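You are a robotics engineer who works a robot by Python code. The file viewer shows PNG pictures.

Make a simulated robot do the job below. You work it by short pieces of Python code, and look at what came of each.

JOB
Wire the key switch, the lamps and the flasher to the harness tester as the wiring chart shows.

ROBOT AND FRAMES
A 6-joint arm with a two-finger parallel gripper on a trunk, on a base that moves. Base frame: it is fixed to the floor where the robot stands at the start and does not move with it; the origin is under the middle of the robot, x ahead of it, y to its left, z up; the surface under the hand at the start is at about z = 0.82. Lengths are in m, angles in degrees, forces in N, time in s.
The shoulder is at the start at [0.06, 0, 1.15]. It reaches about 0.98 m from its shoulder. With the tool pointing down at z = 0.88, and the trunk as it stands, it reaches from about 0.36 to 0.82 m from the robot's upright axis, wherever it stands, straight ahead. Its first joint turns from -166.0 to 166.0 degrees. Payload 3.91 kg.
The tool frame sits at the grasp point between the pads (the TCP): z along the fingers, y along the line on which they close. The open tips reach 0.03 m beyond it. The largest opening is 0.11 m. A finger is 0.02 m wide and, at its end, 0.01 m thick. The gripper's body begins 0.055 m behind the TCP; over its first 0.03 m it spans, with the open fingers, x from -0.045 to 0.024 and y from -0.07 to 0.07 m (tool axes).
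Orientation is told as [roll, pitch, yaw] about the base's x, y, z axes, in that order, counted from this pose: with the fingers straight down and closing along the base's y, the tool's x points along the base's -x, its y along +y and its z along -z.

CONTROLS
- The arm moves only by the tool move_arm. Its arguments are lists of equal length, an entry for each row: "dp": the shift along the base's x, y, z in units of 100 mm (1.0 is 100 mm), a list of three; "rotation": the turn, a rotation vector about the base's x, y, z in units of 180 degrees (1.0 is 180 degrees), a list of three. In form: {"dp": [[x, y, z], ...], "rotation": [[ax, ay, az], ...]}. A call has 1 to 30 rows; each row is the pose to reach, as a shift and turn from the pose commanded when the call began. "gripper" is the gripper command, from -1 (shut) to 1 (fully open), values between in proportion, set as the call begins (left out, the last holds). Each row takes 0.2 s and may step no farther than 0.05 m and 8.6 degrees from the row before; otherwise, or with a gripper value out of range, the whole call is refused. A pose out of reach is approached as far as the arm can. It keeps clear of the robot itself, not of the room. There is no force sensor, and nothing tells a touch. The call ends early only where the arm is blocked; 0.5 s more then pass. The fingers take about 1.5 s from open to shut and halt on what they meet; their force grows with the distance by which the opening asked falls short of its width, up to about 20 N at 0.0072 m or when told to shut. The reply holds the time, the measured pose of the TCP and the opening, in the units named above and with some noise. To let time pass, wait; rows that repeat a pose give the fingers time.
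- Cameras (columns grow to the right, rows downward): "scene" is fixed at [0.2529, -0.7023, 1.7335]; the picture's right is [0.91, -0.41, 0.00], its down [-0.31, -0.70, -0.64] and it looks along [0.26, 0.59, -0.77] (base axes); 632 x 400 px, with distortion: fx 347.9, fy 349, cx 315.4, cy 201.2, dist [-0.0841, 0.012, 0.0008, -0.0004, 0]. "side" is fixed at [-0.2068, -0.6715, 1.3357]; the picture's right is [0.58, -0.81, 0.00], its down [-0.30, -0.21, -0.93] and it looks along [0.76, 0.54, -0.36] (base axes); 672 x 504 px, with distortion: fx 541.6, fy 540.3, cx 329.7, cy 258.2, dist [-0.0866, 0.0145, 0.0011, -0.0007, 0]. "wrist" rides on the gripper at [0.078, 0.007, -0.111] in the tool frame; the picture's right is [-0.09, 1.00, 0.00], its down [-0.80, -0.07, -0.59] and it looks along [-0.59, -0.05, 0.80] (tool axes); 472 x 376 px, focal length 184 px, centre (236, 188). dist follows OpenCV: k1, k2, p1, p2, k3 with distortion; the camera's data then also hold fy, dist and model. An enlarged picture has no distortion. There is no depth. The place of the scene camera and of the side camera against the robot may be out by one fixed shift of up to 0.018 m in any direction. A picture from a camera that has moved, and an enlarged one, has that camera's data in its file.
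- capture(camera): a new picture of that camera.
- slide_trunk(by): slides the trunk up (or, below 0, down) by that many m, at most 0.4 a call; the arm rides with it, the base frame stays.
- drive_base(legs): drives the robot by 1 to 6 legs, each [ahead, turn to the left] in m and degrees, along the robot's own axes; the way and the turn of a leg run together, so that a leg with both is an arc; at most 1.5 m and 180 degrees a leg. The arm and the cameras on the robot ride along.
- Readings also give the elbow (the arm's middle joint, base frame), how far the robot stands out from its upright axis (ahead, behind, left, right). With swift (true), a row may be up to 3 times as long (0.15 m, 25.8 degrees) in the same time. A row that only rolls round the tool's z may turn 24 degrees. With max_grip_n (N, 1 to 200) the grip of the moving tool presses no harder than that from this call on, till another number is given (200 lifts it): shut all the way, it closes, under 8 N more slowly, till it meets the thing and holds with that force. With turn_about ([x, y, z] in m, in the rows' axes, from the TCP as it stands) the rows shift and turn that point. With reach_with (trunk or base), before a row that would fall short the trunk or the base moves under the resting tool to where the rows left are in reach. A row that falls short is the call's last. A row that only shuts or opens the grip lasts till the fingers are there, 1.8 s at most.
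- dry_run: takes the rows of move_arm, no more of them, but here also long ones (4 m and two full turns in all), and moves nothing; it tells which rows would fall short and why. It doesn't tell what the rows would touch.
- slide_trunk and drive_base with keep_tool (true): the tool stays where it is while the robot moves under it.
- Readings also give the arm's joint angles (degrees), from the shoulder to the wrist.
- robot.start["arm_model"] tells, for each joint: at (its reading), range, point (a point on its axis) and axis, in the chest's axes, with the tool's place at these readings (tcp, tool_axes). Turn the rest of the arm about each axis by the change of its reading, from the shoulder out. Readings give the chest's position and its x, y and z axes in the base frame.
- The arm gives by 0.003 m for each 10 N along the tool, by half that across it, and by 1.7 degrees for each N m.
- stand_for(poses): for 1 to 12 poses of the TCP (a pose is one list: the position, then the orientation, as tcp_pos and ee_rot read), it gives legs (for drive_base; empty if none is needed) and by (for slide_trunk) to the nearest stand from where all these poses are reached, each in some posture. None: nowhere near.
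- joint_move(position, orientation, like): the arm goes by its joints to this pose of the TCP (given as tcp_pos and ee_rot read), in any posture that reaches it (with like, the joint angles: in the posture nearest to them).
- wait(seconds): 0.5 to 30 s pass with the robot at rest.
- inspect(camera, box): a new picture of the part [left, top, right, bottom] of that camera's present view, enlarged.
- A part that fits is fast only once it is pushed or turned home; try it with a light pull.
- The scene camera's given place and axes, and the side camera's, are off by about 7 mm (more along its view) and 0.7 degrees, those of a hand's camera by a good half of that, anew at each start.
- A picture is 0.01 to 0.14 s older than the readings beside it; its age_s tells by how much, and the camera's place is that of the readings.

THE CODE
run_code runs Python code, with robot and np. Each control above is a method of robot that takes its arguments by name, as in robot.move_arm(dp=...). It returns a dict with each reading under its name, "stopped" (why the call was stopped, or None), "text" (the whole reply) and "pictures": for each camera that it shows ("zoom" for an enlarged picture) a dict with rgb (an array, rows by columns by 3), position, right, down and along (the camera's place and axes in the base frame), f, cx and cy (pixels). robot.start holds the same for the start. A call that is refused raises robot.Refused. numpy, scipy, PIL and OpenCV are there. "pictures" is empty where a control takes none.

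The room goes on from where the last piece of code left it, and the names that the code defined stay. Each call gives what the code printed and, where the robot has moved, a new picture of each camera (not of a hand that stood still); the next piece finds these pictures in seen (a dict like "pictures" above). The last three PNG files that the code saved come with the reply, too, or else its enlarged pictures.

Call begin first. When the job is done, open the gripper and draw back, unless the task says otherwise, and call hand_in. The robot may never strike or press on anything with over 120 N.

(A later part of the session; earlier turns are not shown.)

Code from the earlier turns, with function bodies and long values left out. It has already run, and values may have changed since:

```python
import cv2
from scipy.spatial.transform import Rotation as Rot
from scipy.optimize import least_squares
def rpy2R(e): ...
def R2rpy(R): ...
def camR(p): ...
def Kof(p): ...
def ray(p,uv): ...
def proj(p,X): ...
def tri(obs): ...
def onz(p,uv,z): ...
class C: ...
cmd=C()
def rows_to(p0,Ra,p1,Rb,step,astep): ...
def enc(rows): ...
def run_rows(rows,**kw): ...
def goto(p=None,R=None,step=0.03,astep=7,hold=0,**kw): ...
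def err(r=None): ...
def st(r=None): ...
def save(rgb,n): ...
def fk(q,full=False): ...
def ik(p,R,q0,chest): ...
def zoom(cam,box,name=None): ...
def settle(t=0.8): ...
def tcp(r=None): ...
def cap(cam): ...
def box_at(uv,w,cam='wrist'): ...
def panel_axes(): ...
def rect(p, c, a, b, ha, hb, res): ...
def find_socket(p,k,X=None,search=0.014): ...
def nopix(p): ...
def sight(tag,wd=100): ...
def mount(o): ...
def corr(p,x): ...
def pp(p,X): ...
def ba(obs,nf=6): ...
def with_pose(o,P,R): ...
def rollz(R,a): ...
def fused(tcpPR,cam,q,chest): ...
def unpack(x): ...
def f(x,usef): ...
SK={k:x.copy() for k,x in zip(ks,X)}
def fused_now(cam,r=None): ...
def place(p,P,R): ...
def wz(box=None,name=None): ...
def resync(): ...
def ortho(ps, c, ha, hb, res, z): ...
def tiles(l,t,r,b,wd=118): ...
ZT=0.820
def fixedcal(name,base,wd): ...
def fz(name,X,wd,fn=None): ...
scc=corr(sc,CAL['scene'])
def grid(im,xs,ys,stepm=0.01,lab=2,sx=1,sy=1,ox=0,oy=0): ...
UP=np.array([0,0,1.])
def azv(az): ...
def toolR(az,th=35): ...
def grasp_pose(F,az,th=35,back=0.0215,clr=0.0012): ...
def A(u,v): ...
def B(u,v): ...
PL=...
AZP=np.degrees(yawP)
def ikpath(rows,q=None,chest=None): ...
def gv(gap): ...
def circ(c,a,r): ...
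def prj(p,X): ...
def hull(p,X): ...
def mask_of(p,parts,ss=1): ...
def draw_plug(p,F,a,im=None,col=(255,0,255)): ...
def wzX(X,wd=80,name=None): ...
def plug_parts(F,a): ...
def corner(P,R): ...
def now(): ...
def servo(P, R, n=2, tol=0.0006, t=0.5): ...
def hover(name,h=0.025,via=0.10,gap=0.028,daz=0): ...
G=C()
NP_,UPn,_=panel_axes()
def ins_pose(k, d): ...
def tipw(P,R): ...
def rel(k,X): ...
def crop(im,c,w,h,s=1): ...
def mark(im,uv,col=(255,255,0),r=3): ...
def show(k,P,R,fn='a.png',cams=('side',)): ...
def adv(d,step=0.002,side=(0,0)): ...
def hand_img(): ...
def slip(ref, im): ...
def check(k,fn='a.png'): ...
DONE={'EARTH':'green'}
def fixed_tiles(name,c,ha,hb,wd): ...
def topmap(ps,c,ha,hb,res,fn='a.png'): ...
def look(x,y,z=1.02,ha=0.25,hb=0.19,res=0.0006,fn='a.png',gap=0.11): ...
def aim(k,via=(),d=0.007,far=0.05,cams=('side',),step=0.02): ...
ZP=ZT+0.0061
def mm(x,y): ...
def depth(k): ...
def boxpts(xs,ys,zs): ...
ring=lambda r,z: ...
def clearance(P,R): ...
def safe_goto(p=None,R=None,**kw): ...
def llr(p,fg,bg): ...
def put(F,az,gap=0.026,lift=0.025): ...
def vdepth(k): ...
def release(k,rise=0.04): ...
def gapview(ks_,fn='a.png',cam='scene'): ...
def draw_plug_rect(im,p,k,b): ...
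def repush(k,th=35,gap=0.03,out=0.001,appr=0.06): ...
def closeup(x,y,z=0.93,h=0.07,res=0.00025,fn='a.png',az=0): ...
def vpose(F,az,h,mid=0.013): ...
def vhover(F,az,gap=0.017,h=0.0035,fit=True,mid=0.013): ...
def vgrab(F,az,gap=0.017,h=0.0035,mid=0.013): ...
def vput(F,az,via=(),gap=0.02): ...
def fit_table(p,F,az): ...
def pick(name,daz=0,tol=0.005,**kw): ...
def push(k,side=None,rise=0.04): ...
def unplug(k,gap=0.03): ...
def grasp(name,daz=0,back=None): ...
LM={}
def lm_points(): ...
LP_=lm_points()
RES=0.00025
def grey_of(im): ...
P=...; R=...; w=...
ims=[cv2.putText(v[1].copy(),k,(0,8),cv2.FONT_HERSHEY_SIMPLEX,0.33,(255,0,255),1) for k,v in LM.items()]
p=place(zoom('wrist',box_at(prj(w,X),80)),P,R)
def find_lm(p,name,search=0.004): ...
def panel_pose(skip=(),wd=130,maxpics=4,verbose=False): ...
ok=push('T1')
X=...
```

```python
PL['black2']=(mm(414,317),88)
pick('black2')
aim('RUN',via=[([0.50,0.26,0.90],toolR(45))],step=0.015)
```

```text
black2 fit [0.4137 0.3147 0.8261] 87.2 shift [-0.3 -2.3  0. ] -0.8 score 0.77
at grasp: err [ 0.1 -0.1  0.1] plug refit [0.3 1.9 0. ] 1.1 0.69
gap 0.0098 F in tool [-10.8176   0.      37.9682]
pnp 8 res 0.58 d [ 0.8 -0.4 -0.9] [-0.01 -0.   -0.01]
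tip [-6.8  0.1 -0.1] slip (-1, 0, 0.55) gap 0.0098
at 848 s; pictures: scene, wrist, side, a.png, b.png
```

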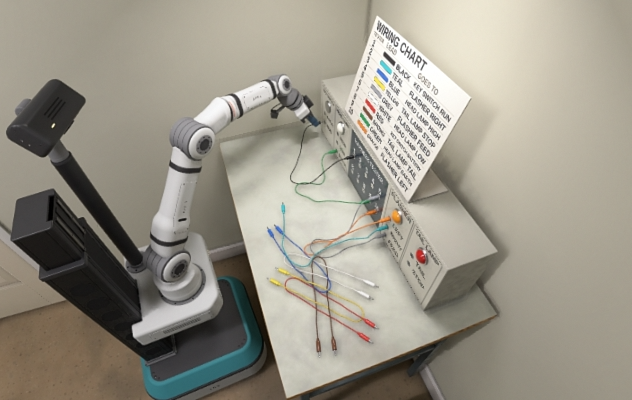

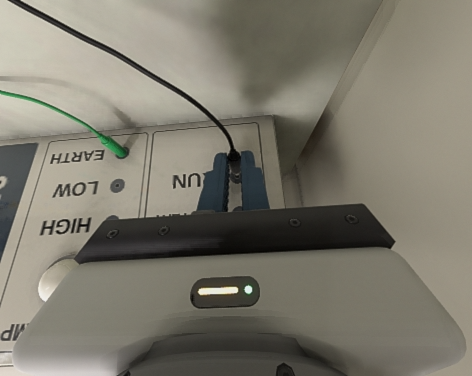

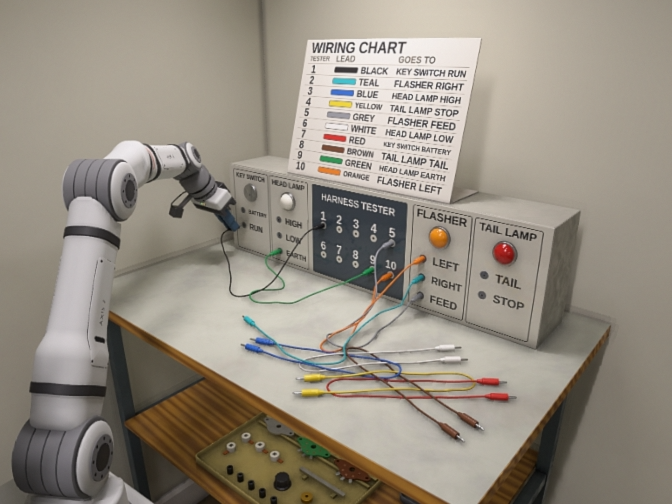

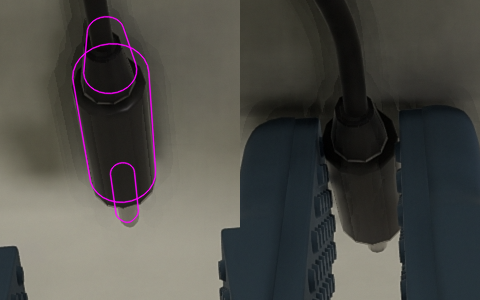

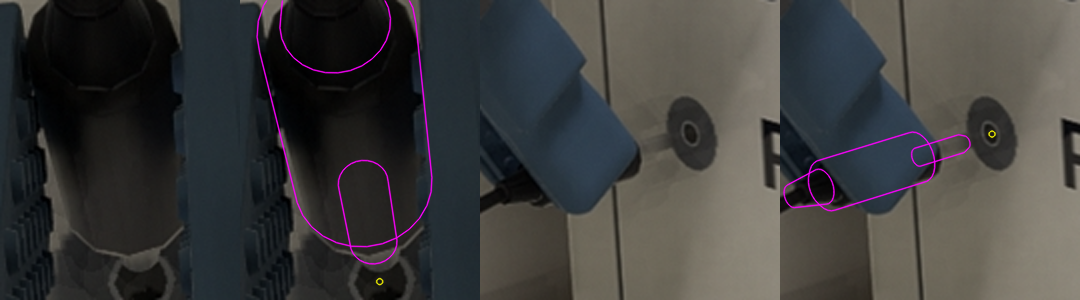

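```python
G.F=G.F+0.0019*G.a;G.off=G.off+[1.9,0.4,0]
ok=push('RUN')
if ok:
    safe_goto([0.58,0.25,1.02]);look(0.50,-0.27,z=1.09,ha=0.30,hb=0.19,res=0.00055,fn='b.png')
```

```text
['c-2.5 m-2.6,-0.6,0.4 n8 s0,0', 'c3.5 m2.8,0.0,0.2 n8 s0,0', 'c10.5 m8.8,0.4,0.7 n8 s2,1', 'c18.0 m13.7,0.4,0.6 n8 s2,1', 'c19.3 m13.7,0.4,0.5 n8 s1,0', 'c12.2 m13.8,0.3,0.6 n8 s1,0', 'c19.3 m13.9,0.3,0.2 n8 s1,0', 'c14.7 m13.8,0.3,0.3 n8 s1,0']
home depth 13.7 held True
at 870 s; pictures: scene, wrist, side, a.png, b.png
```

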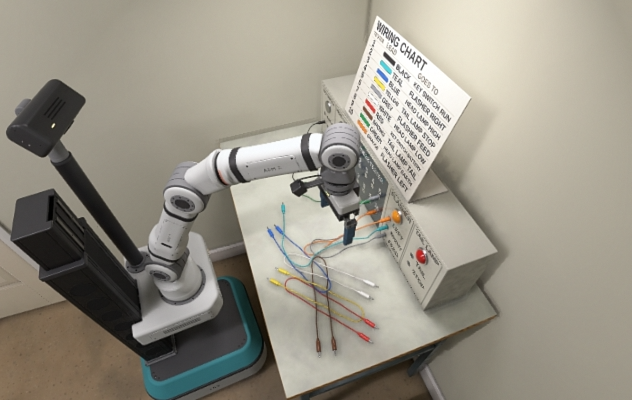

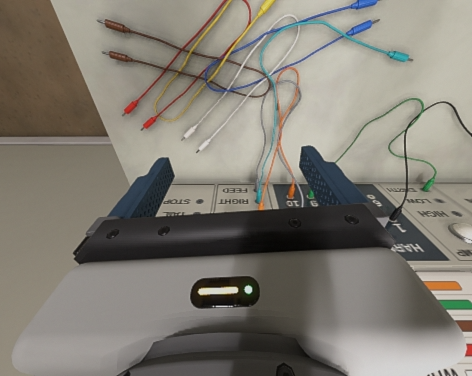

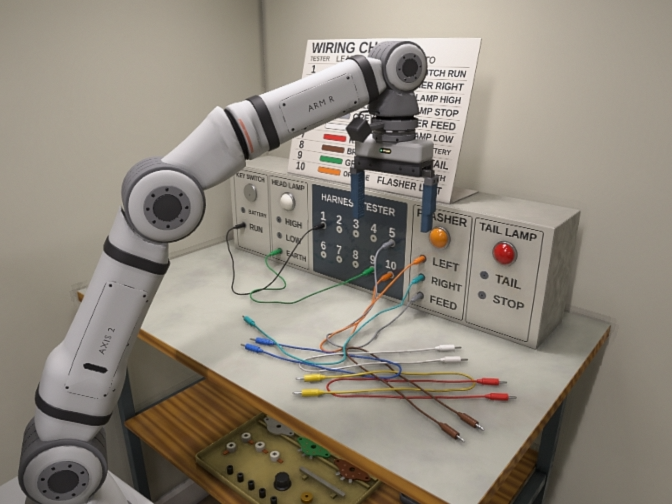

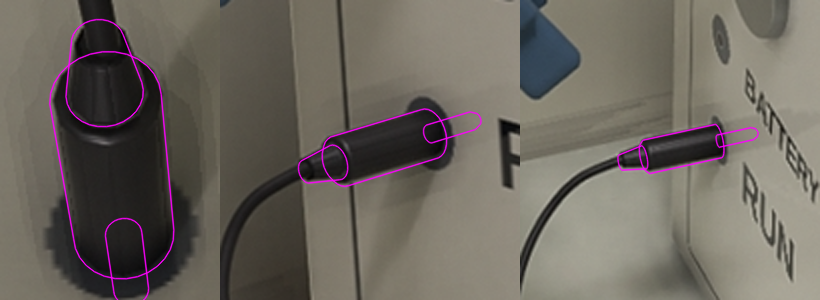

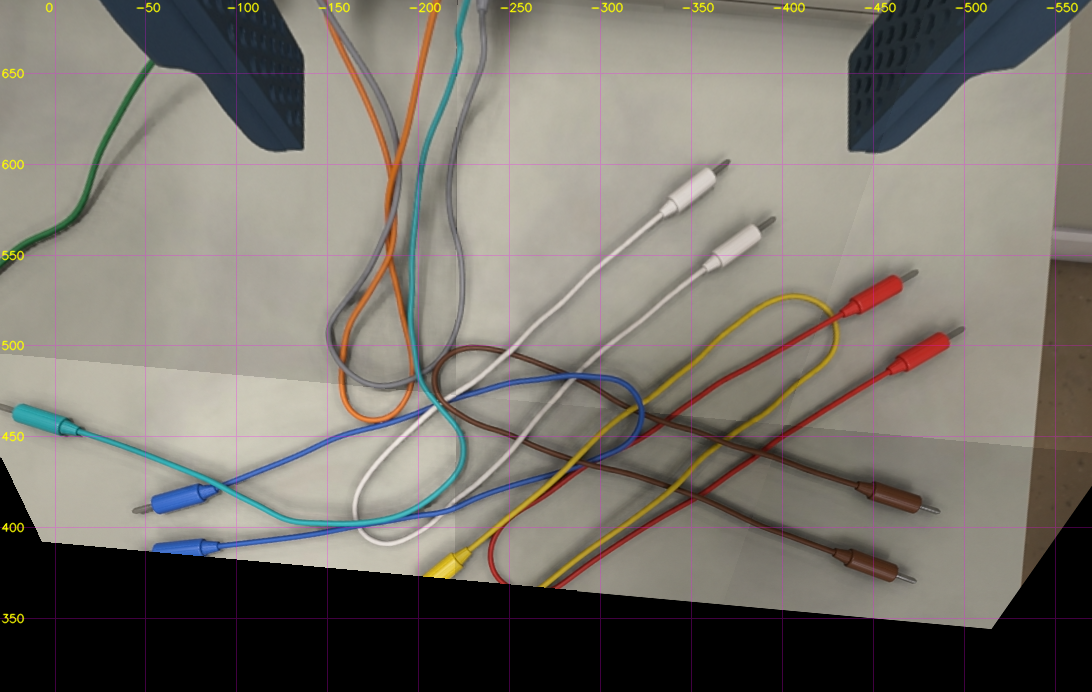

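```python
closeup(0.445,-0.30,z=1.0,h=0.095,res=0.00024,fn='a.png')
```

```text
[[ 33.   21.9   0.   49.2  -3.  113.  -34.    0. ]
 [ 34.5  23.1   0.   47.8  -6.3 117.2 -37.    0. ]]
Traceback (most recent call last):
  File "code66", line 2, in <module>
    closeup(0.445,-0.30,z=1.0,h=0.095,res=0.00024,fn='a.png')
    ~~~~~~~^^^^^^^^^^^^^^^^^^^^^^^^^^^^^^^^^^^^^^^^^^^^^^^^^^
  File "code46", line 28, in closeup
    safe_goto([P[0],P[1],max(z,cmd.p[2])],R,gripper=1);safe_goto(P,R);settle()
    ~~~~~~~~~^^^^^^^^^^^^^^^^^^^^^^^^^^^^^^^^^^^^^^^^^
  File "code30", line 18, in safe_goto
    return _sg(p,R,**kw)
  File "code17", line 7, in safe_goto
    if Q[:,7].max()>1e-3 or (Q[:,:7]<lo-1e-6).any() or (Q[:,:7]>hi+1e-6).any() or Q[:,5].min()<6: print(Q.round(1));raise RuntimeError('bad path')
                                                                                                                    ^^^^^^^^^^^^^^^^^^^^^^^^^^^^^^
RuntimeError: bad path
at 870 s; pictures: none, as the robot has not moved
```

```python
safe_goto([0.48,-0.29,1.0],toolR(0,0))
closeup(0.445,-0.30,z=0.98,h=0.095,res=0.00024,fn='a.png')
```

```text
at 873 s; pictures: scene, wrist, side, a.png
```

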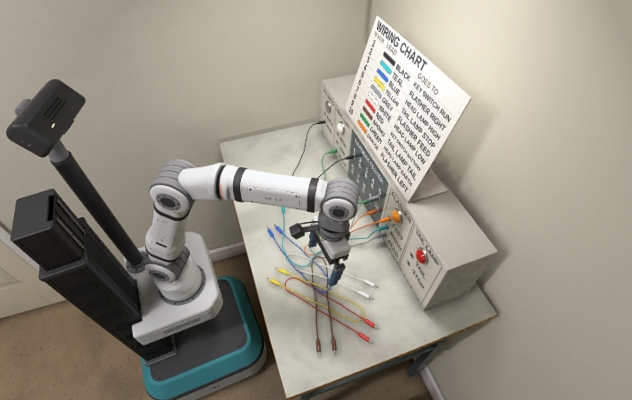

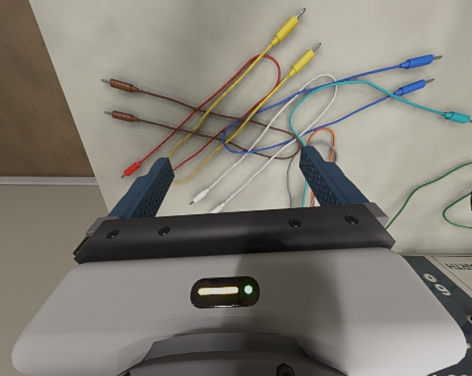

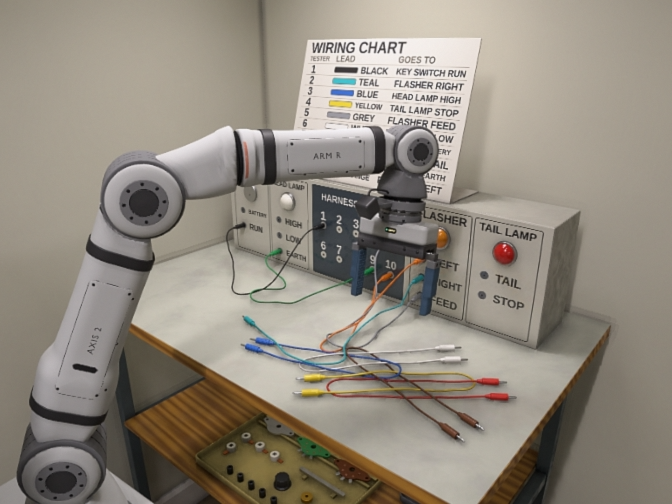

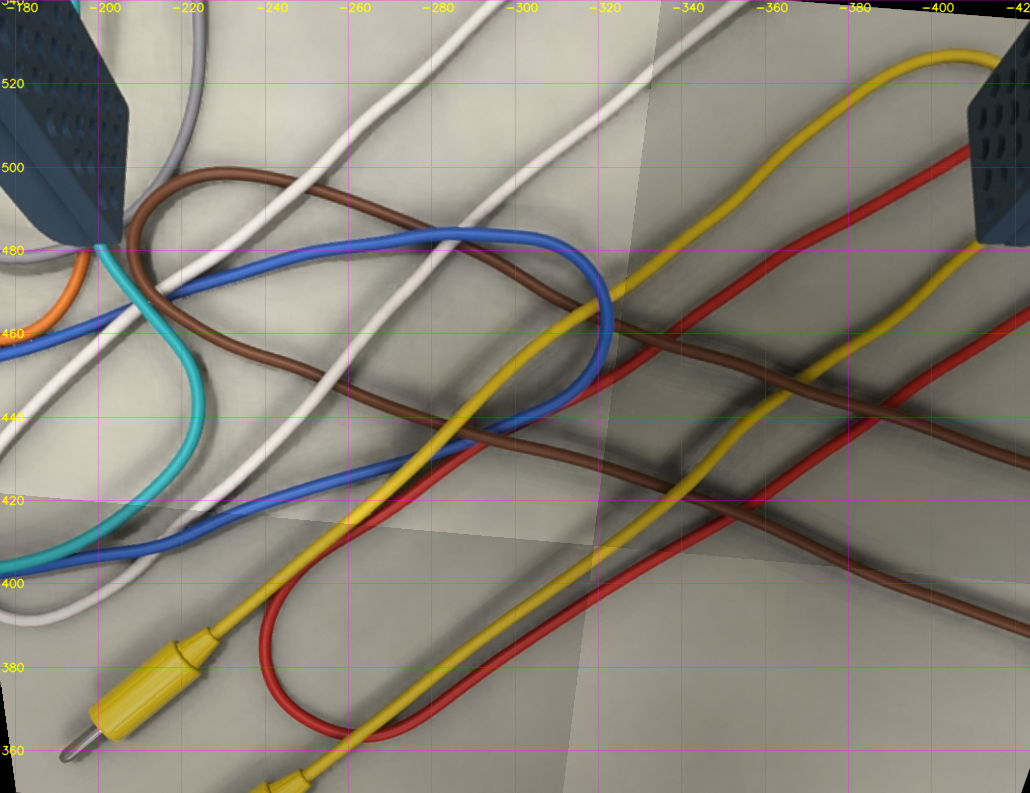

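```python
safe_goto([0.46,-0.05,0.98],toolR(40,20))
PL['teal1']=(mm(463,21),72)
pick('teal1',tol=0.006)
safe_goto([0.47,0.03,0.96],toolR(80),step=0.015);safe_goto([0.475,0.10,0.92],toolR(90),step=0.015)
put(mm(470,150),92)
safe_goto(cmd.p+[0,0,0.08]);safe_goto([0.46,-0.1,0.98],toolR(20,0))
closeup(0.43,-0.16,z=0.96,h=0.08,res=0.0003,fn='b.png')
```

```text
teal1 fit [0.4628 0.0188 0.8261] 71.8 shift [-0.2 -2.2  0. ] -0.2 score 0.76
at grasp: err [-0.4 -0.1  1.3] plug refit [0.3 0.8 0. ] 0.1 0.79
gap 0.0094 F in tool [-10.8091   0.      38.571 ]
at 908 s; pictures: scene, wrist, side, a.png, b.png
```

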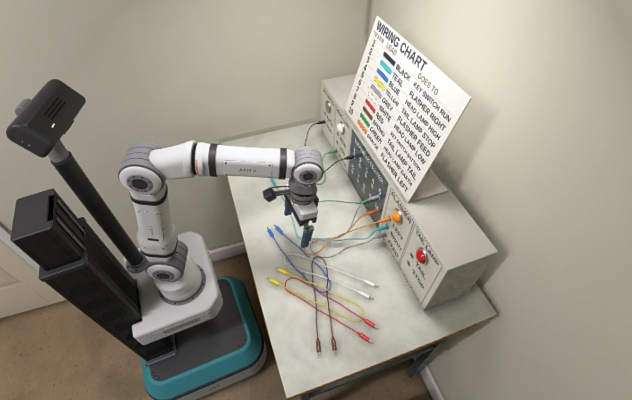

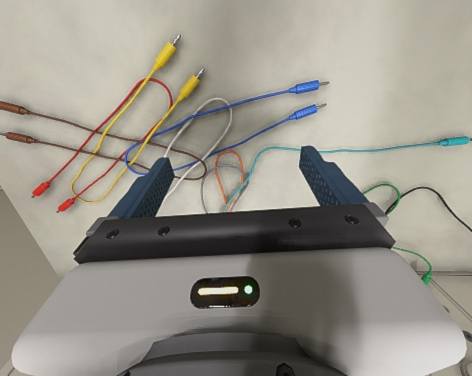

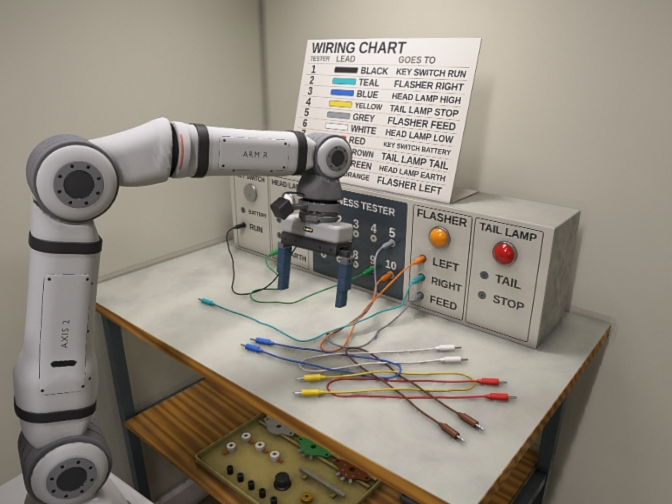

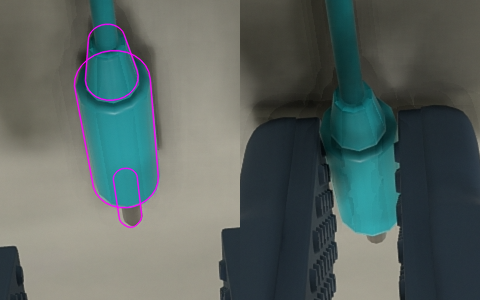

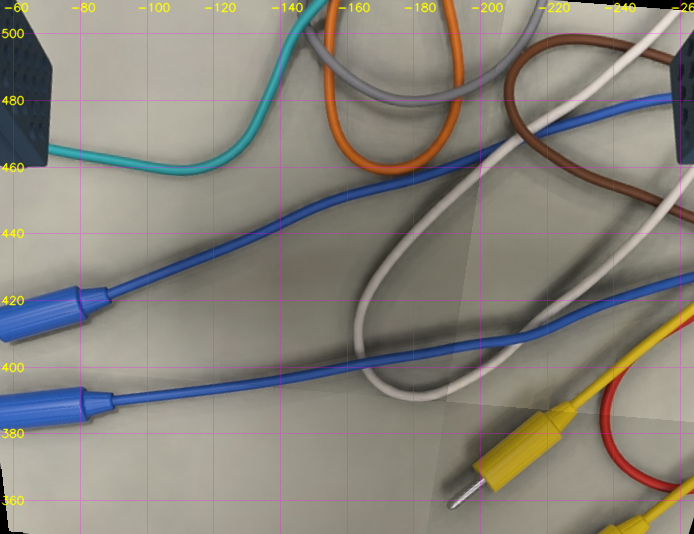

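```python
def cgrab(x,y,az,gap=0.015,h=0.0002):
    P=np.array([x,y,ZT+h+0.03]);R=toolR(az,0);zs=max(cmd.p[2],P[2]+0.08)
    safe_goto([cmd.p[0],cmd.p[1],zs]);safe_goto([x,y,zs],R,gripper=gv(gap));safe_goto(P+[0,0,0.012],R);servo(P+[0,0,0.012],R,2)
    goto(cmd.p-[0,0,0.009],step=0.004);servo(P+[0,0,0.003],R,1);goto(cmd.p-[0,0,0.003],step=0.002);settle(0.5);Pf,Rf=now();print('down err',((Pf-P)*1000).round(1))
    a=hand_img();goto(gripper=-1,hold=3,max_grip_n=12);settle(0.5);print('gap',cmd.last['finger_gap']);goto(cmd.p+[0,0,0.015],step=0.005);settle(0.5);print('gap',cmd.last['finger_gap']);b=hand_img()
    save(np.hstack([crop(a,(236,188),280,300),crop(b,(236,188),280,300)]),'a.png')
cgrab(0.4245,-0.1665,-24)
safe_goto([0.43,-0.175,0.95],toolR(-24,10),step=0.008);settle()
fz('side',np.array([0.47,-0.25,0.85]),230,'b.png');
```

```text
down err [-0.8  0.9  1.8]
gap 0.0025
gap 0.0025
at 925 s; pictures: scene, wrist, side, a.png, b.png
```

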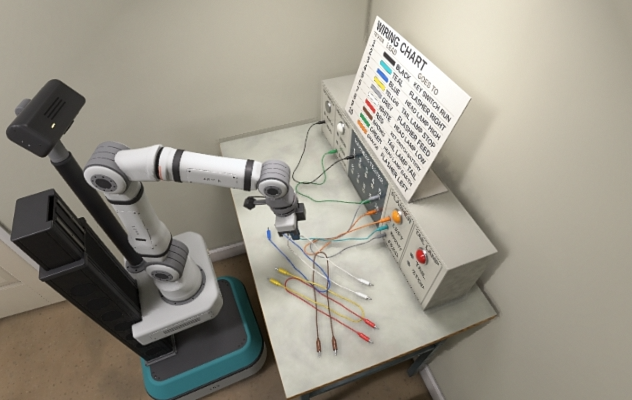

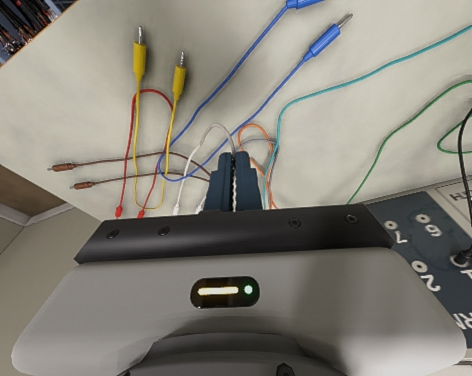

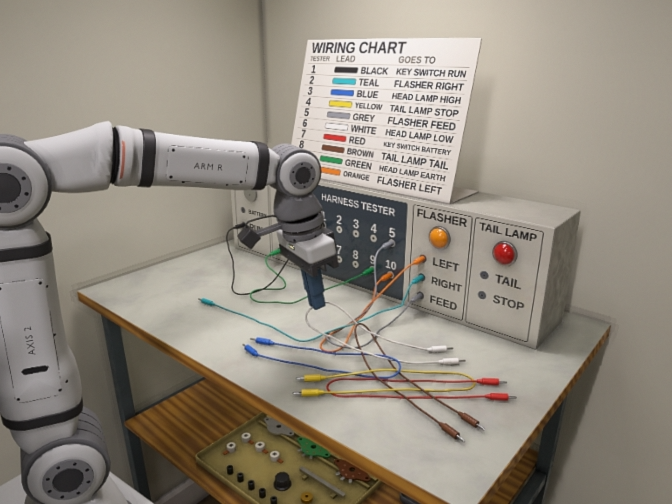

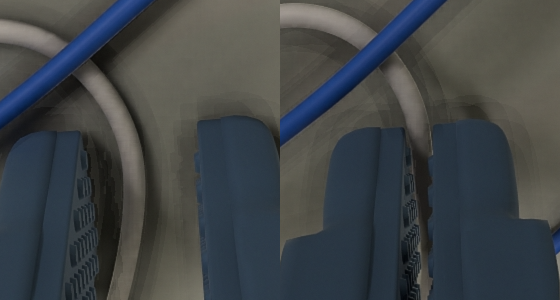

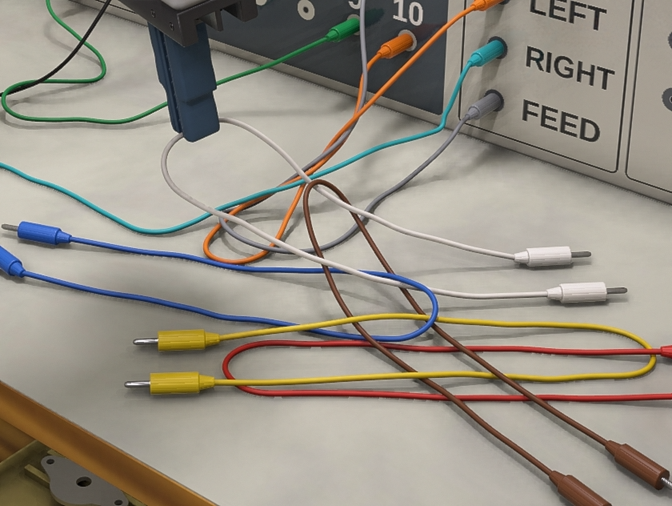

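```python
safe_goto([0.455,-0.205,1.06],toolR(-24,25),step=0.008);settle()
p1=fz('side',np.array([0.47,-0.27,0.90]),260)
safe_goto([0.47,-0.22,1.12],toolR(-24,30),step=0.006);settle();print(cmd.last['finger_gap'])
p2=fz('side',np.array([0.47,-0.27,0.92]),260)
save(np.hstack([p1['rgb'][:,100:600],p2['rgb'][:,100:600]]),'a.png')
```

```text
0.0025
at 937 s; pictures: scene, wrist, side, a.png
```

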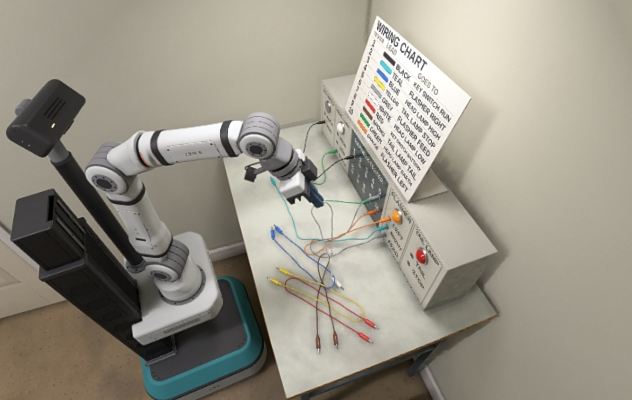

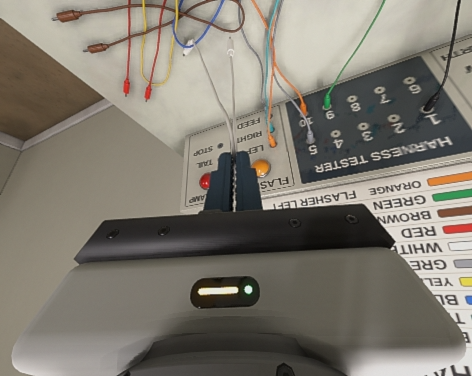

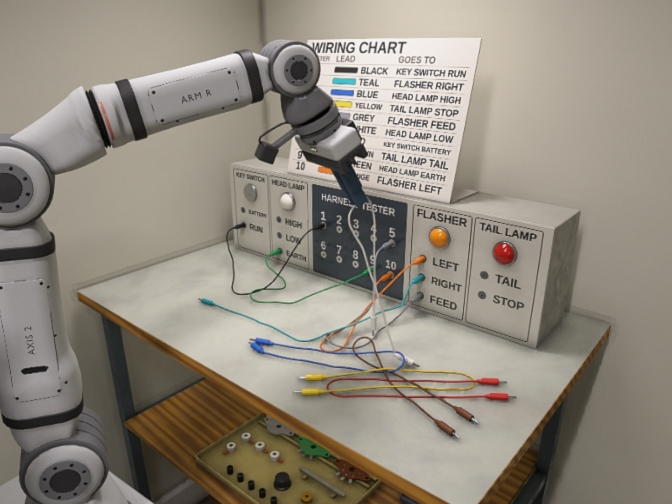

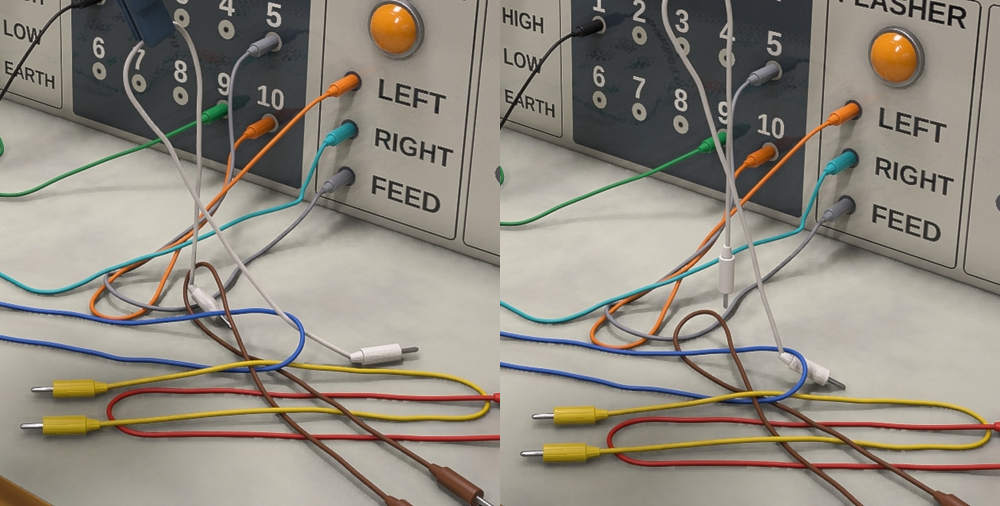

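```python
safe_goto([0.48,-0.25,1.17],toolR(-24,35),step=0.005);safe_goto([0.48,-0.25,1.21],toolR(-24,38),step=0.006);settle(1.0)
fz('side',np.array([0.47,-0.27,0.92]),260,'a.png');
```

```text
at 943 s; pictures: scene, wrist, side, a.png
```

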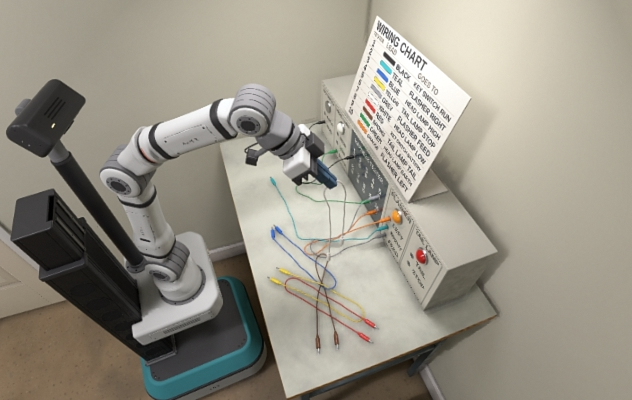

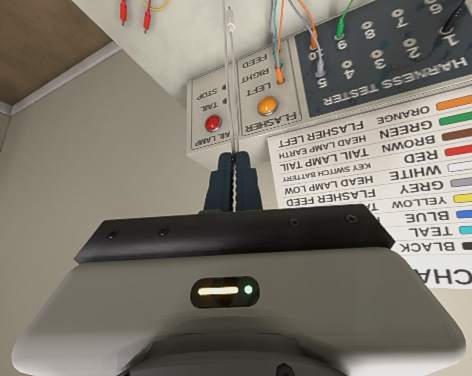

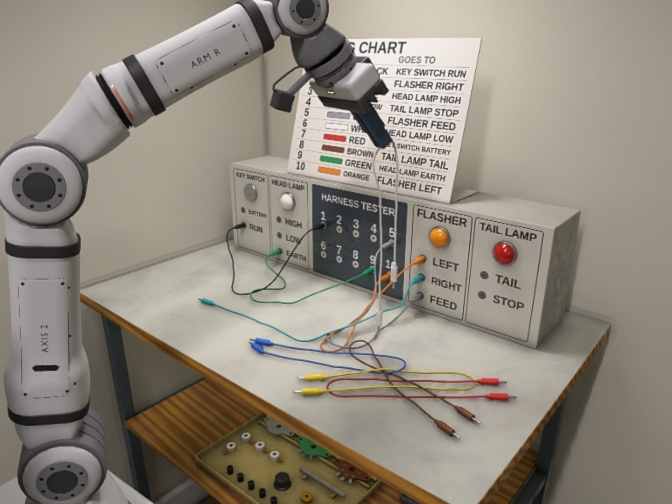

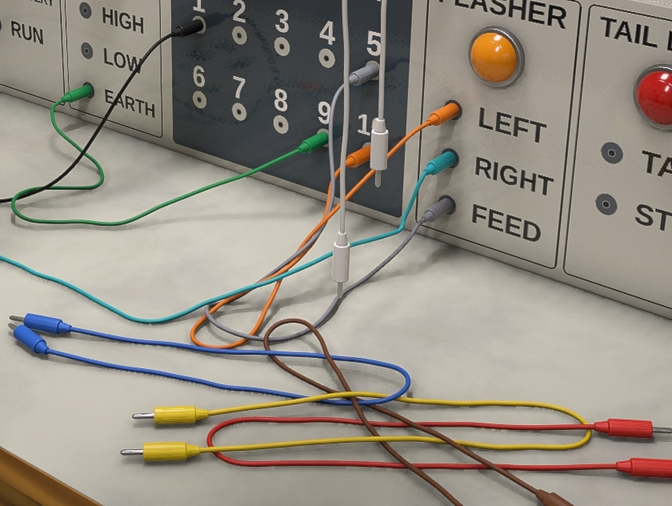

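```python
def tipgo(x,y,z,az,th,**kw):
    R=toolR(az,th);return safe_goto(np.array([x,y,z])-0.029*R[:,2],R,**kw)
tipgo(0.43,-0.05,1.20,0,38,step=0.015);tipgo(0.405,0.33,1.19,10,35,step=0.015);settle(2.0)
tipgo(0.405,0.325,1.155,10,35,step=0.006);tipgo(0.40,0.20,1.02,10,25,step=0.008);tipgo(0.395,0.06,0.88,5,10,step=0.008);tipgo(0.395,0.03,0.826,0,0,step=0.006);settle()
goto(gripper=gv(0.03),hold=2,max_grip_n=200);settle(0.5);goto(cmd.p+[0,0,0.05],step=0.01)
look(0.45,0.17,z=1.0,ha=0.22,hb=0.12,res=0.0005,fn='a.png')
```

```text
at 979 s; pictures: scene, wrist, side, a.png
```

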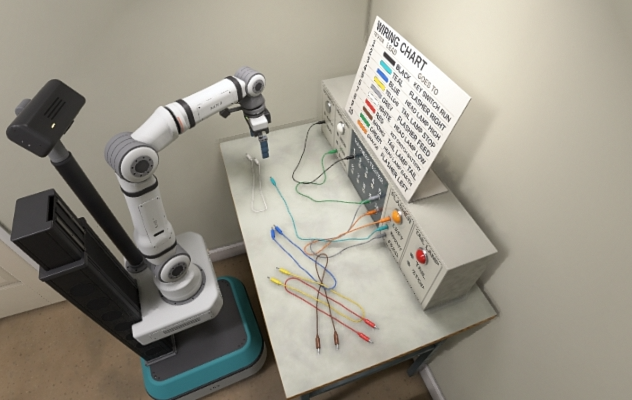

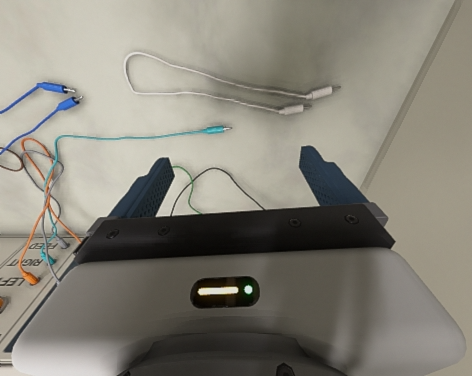

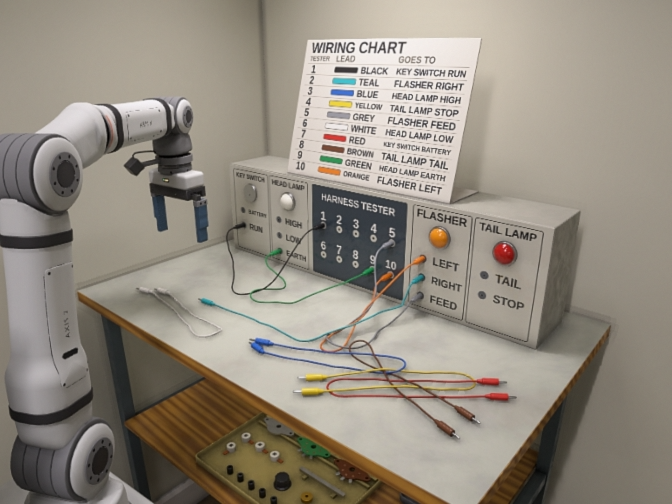

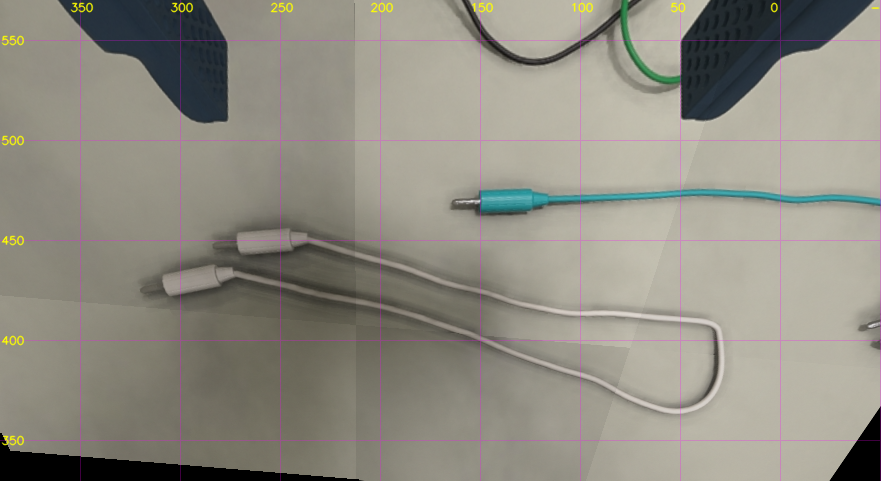

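```python
PL['white1']=(mm(448,271),94);PL['white2']=(mm(427,308),101)
pick('white1',gap=0.018)
def aim(k,via=(),d=0.007,far=0.05,cams=('side',),step=0.02,lat=0.0):
    for v in via: safe_goto(*v,step=step)
    P,R=ins_pose(k,far);safe_goto(P+[0,0,max(0,0.895-P[2])]+lat*UPn,R,step=step)
    P,R=ins_pose(k,0.016);safe_goto(P+lat*UPn,R,step=0.012)
    if lat: safe_goto(P,R,step=0.006)
    P,R=ins_pose(k,d);goto(P,R,step=0.006);servo(P,R)
    P,R,n=panel_pose(verbose=True,skip=(k,));print('tip',rel(k,tipw(P,R)).round(1),'slip',slip(G.closed['rgb'],hand_img()),'gap',cmd.last['finger_gap']);show(k,P,R,'b.png',cams);G.k=k;G.off=rel(k,tipw(P,R))
aim('T6',via=[([0.46,0.16,0.97],toolR(60)),([0.52,0.02,0.98],toolR(10)),([0.58,-0.02,0.96],toolR(-5))],step=0.015,lat=-0.03)
```

```text
white1 fit [0.4487 0.2695 0.8261] 94.4 shift [ 0.7 -1.5  0. ] 0.4 score 0.71
at grasp: err [ 1.5 -0.4  0.7] plug refit [-0.3  0.5  0. ] 0.9 0.74
gap 0.0095 F in tool [-10.9824   0.      38.2257]
pnp 12 res 0.7 d [0.5 0.2 0.2] [ 0.03  0.2  -0.03]
tip [-7.   0.5 -0.5] slip (0, -1, 0.7) gap 0.0096
at 1007 s; pictures: scene, wrist, side, a.png, b.png
```

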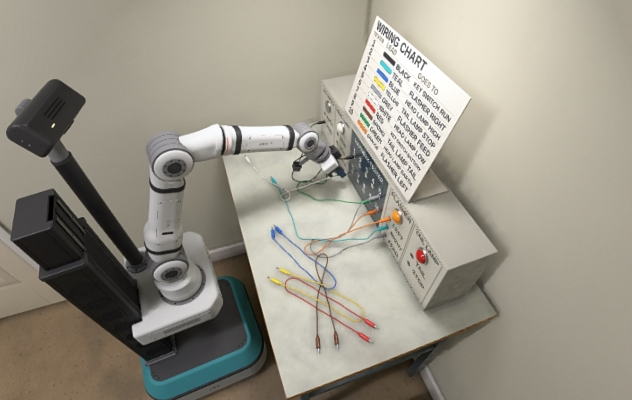

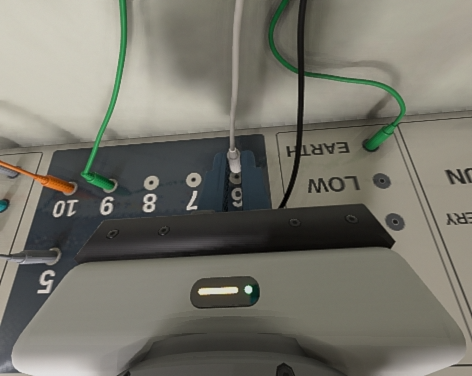

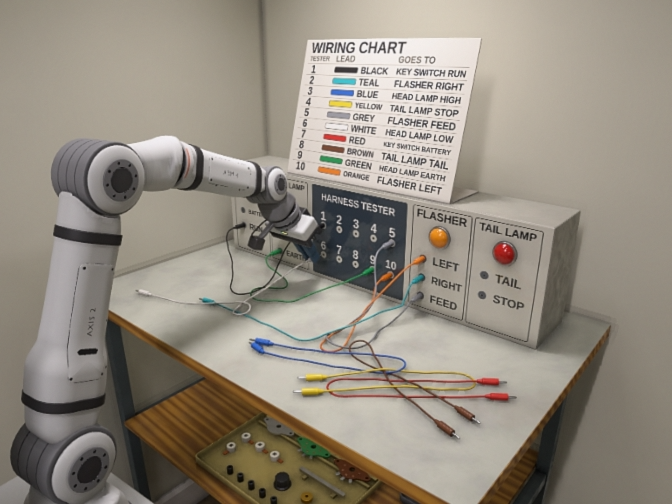

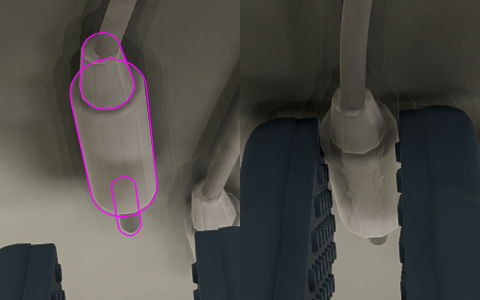

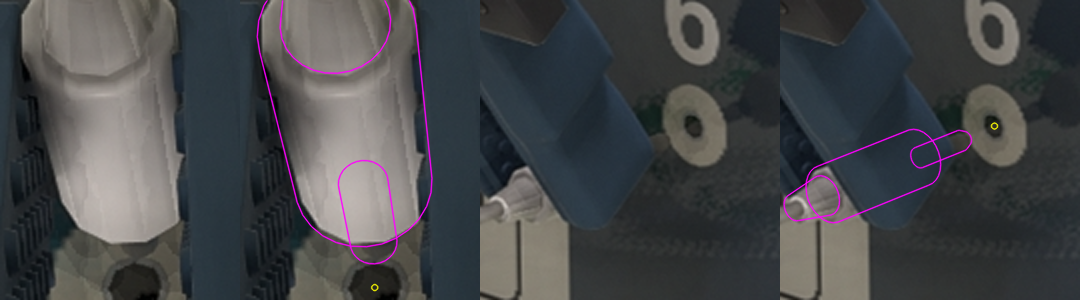

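```python
ok=push('T6')
if ok:
    safe_goto([0.57,0.02,1.0]);look(0.48,0.17,z=1.0,ha=0.2,hb=0.12,res=0.0005,fn='b.png')
```

```text
['c-2.5 m-2.1,0.0,-0.6 n11 s0,0', 'c3.5 m3.1,-0.2,0.1 n11 s0,-1', 'c10.5 m8.2,-0.2,0.1 n10 s0,-1', 'c18.0 m13.6,-0.1,-0.1 n9 s1,-1', 'c19.3 m13.7,-0.0,-0.2 n9 s1,-1', 'c12.2 m13.6,-0.0,-0.1 n9 s1,-1', 'c19.3 m13.7,-0.0,-0.2 n9 s1,-2', 'c14.7 m13.6,-0.0,-0.1 n9 s1,-1']
home depth 13.7 held True
at 1027 s; pictures: scene, wrist, side, a.png, b.png
```

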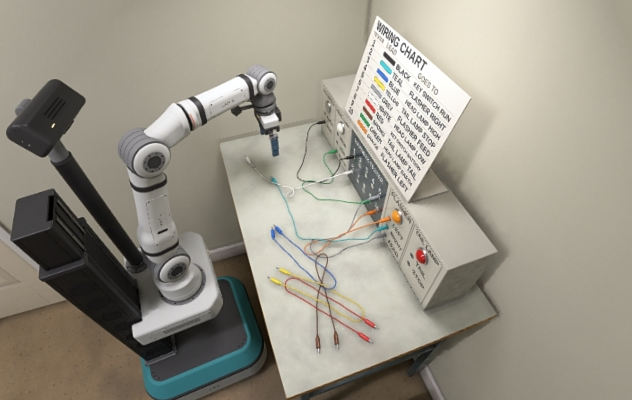

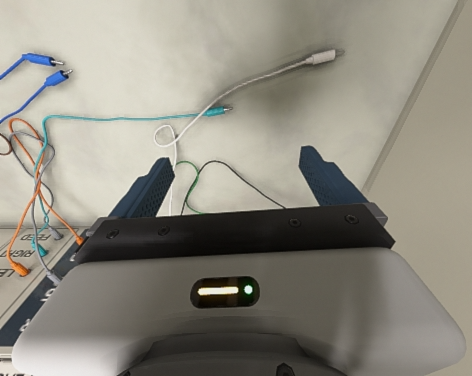

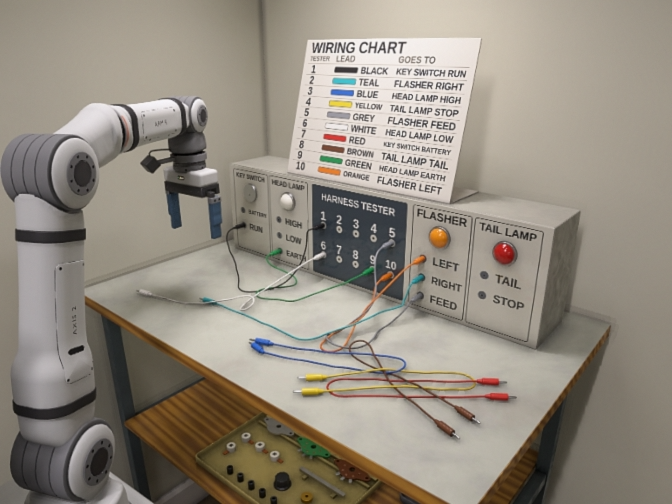

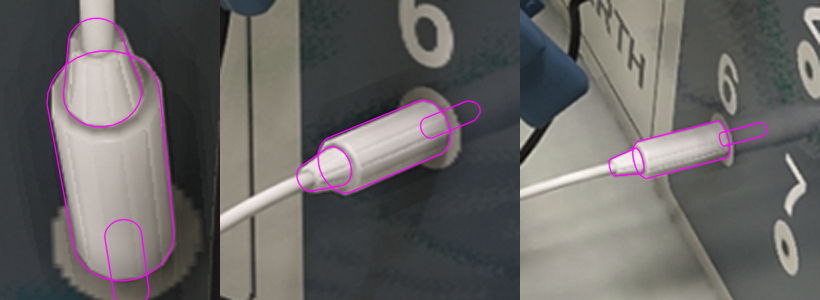

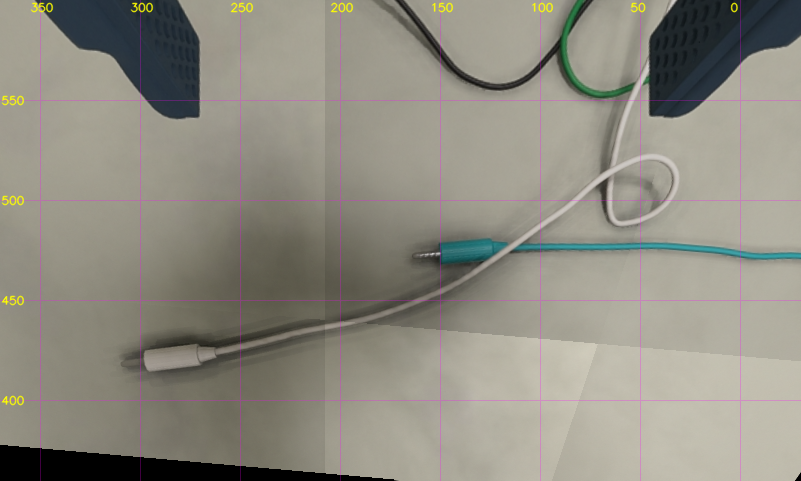

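```python
PL['white2']=(mm(420,298),97)
pick('white2')
aim('LOW',via=[([0.45,0.24,1.0],toolR(70)),([0.56,0.22,1.03],toolR(20)),([0.60,0.18,0.97],toolR(-5))],step=0.015)
```

```text
white2 fit [0.4195 0.2954 0.8261] 97.4 shift [-0.5 -2.6  0. ] 0.4 score 0.71
at grasp: err [-0.5  0.3  0.3] plug refit [-0.1  0.2  0. ] -0.5 0.67
gap 0.0098 F in tool [-10.2725   0.      37.831 ]
pnp 8 res 0.37 d [ 0.2 -0.4 -0. ] [ 0.04 -0.03  0.03]
tip [-7.   0.6  0.3] slip (-1, -2, 0.47) gap 0.0098
at 1054 s; pictures: scene, wrist, side, a.png, b.png
```

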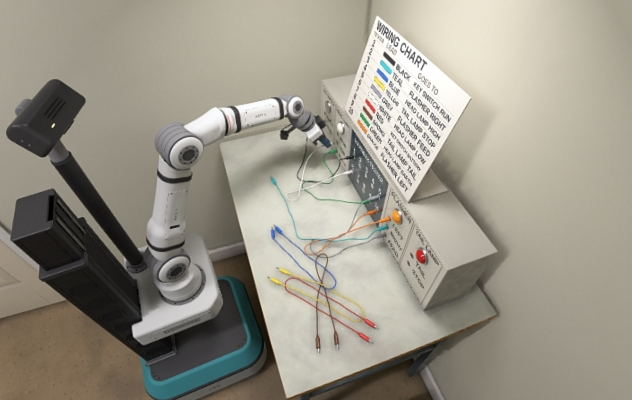

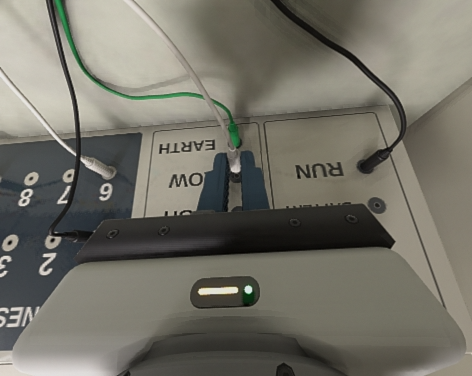

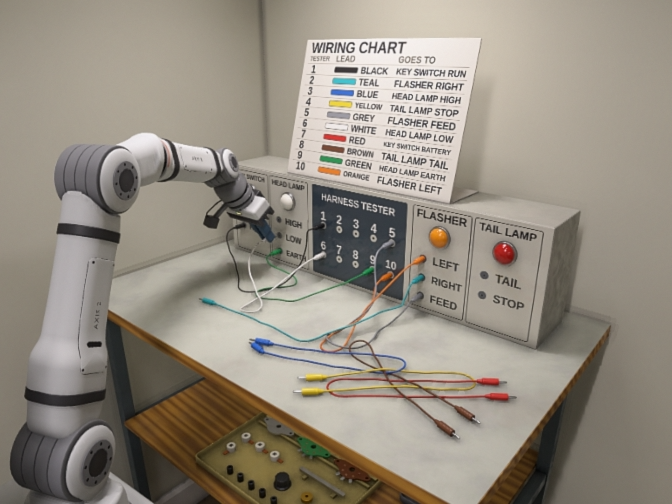

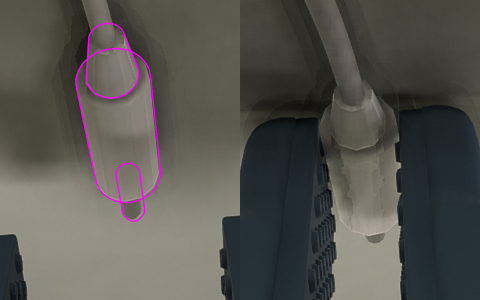

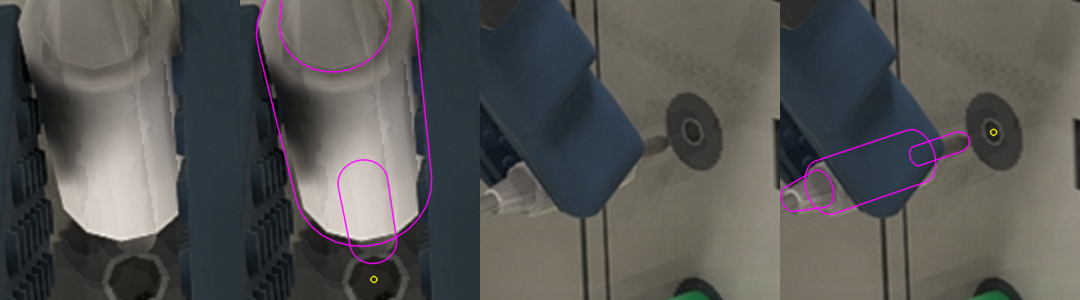

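```python
ok=push('LOW',side=(-0.0005,0))
if ok:
    safe_goto([0.57,0.15,1.02]);safe_goto([0.48,-0.2,1.0],toolR(0,0));closeup(0.44,-0.27,z=0.98,h=0.10,res=0.0003,fn='b.png')
```

```text
['c-2.5 m-1.6,-0.2,0.2 n9 s0,0', 'c3.5 m2.8,-0.3,0.7 n8 s0,0', 'c10.5 m8.6,-0.2,0.7 n8 s0,0', 'c18.0 m13.9,-0.3,0.7 n7 s-1,0', 'c19.3 m13.9,-0.3,0.6 n7 s-1,0', 'c20.6 m13.9,-0.2,0.6 n7 s0,0', 'c12.5 m14.0,-0.2,0.8 n7 s0,0', 'c20.3 m14.0,-0.1,0.6 n7 s0,0', 'c15.0 m14.0,-0.1,0.7 n7 s0,0']
home depth 14.0 held True
at 1079 s; pictures: scene, wrist, side, a.png, b.png
```

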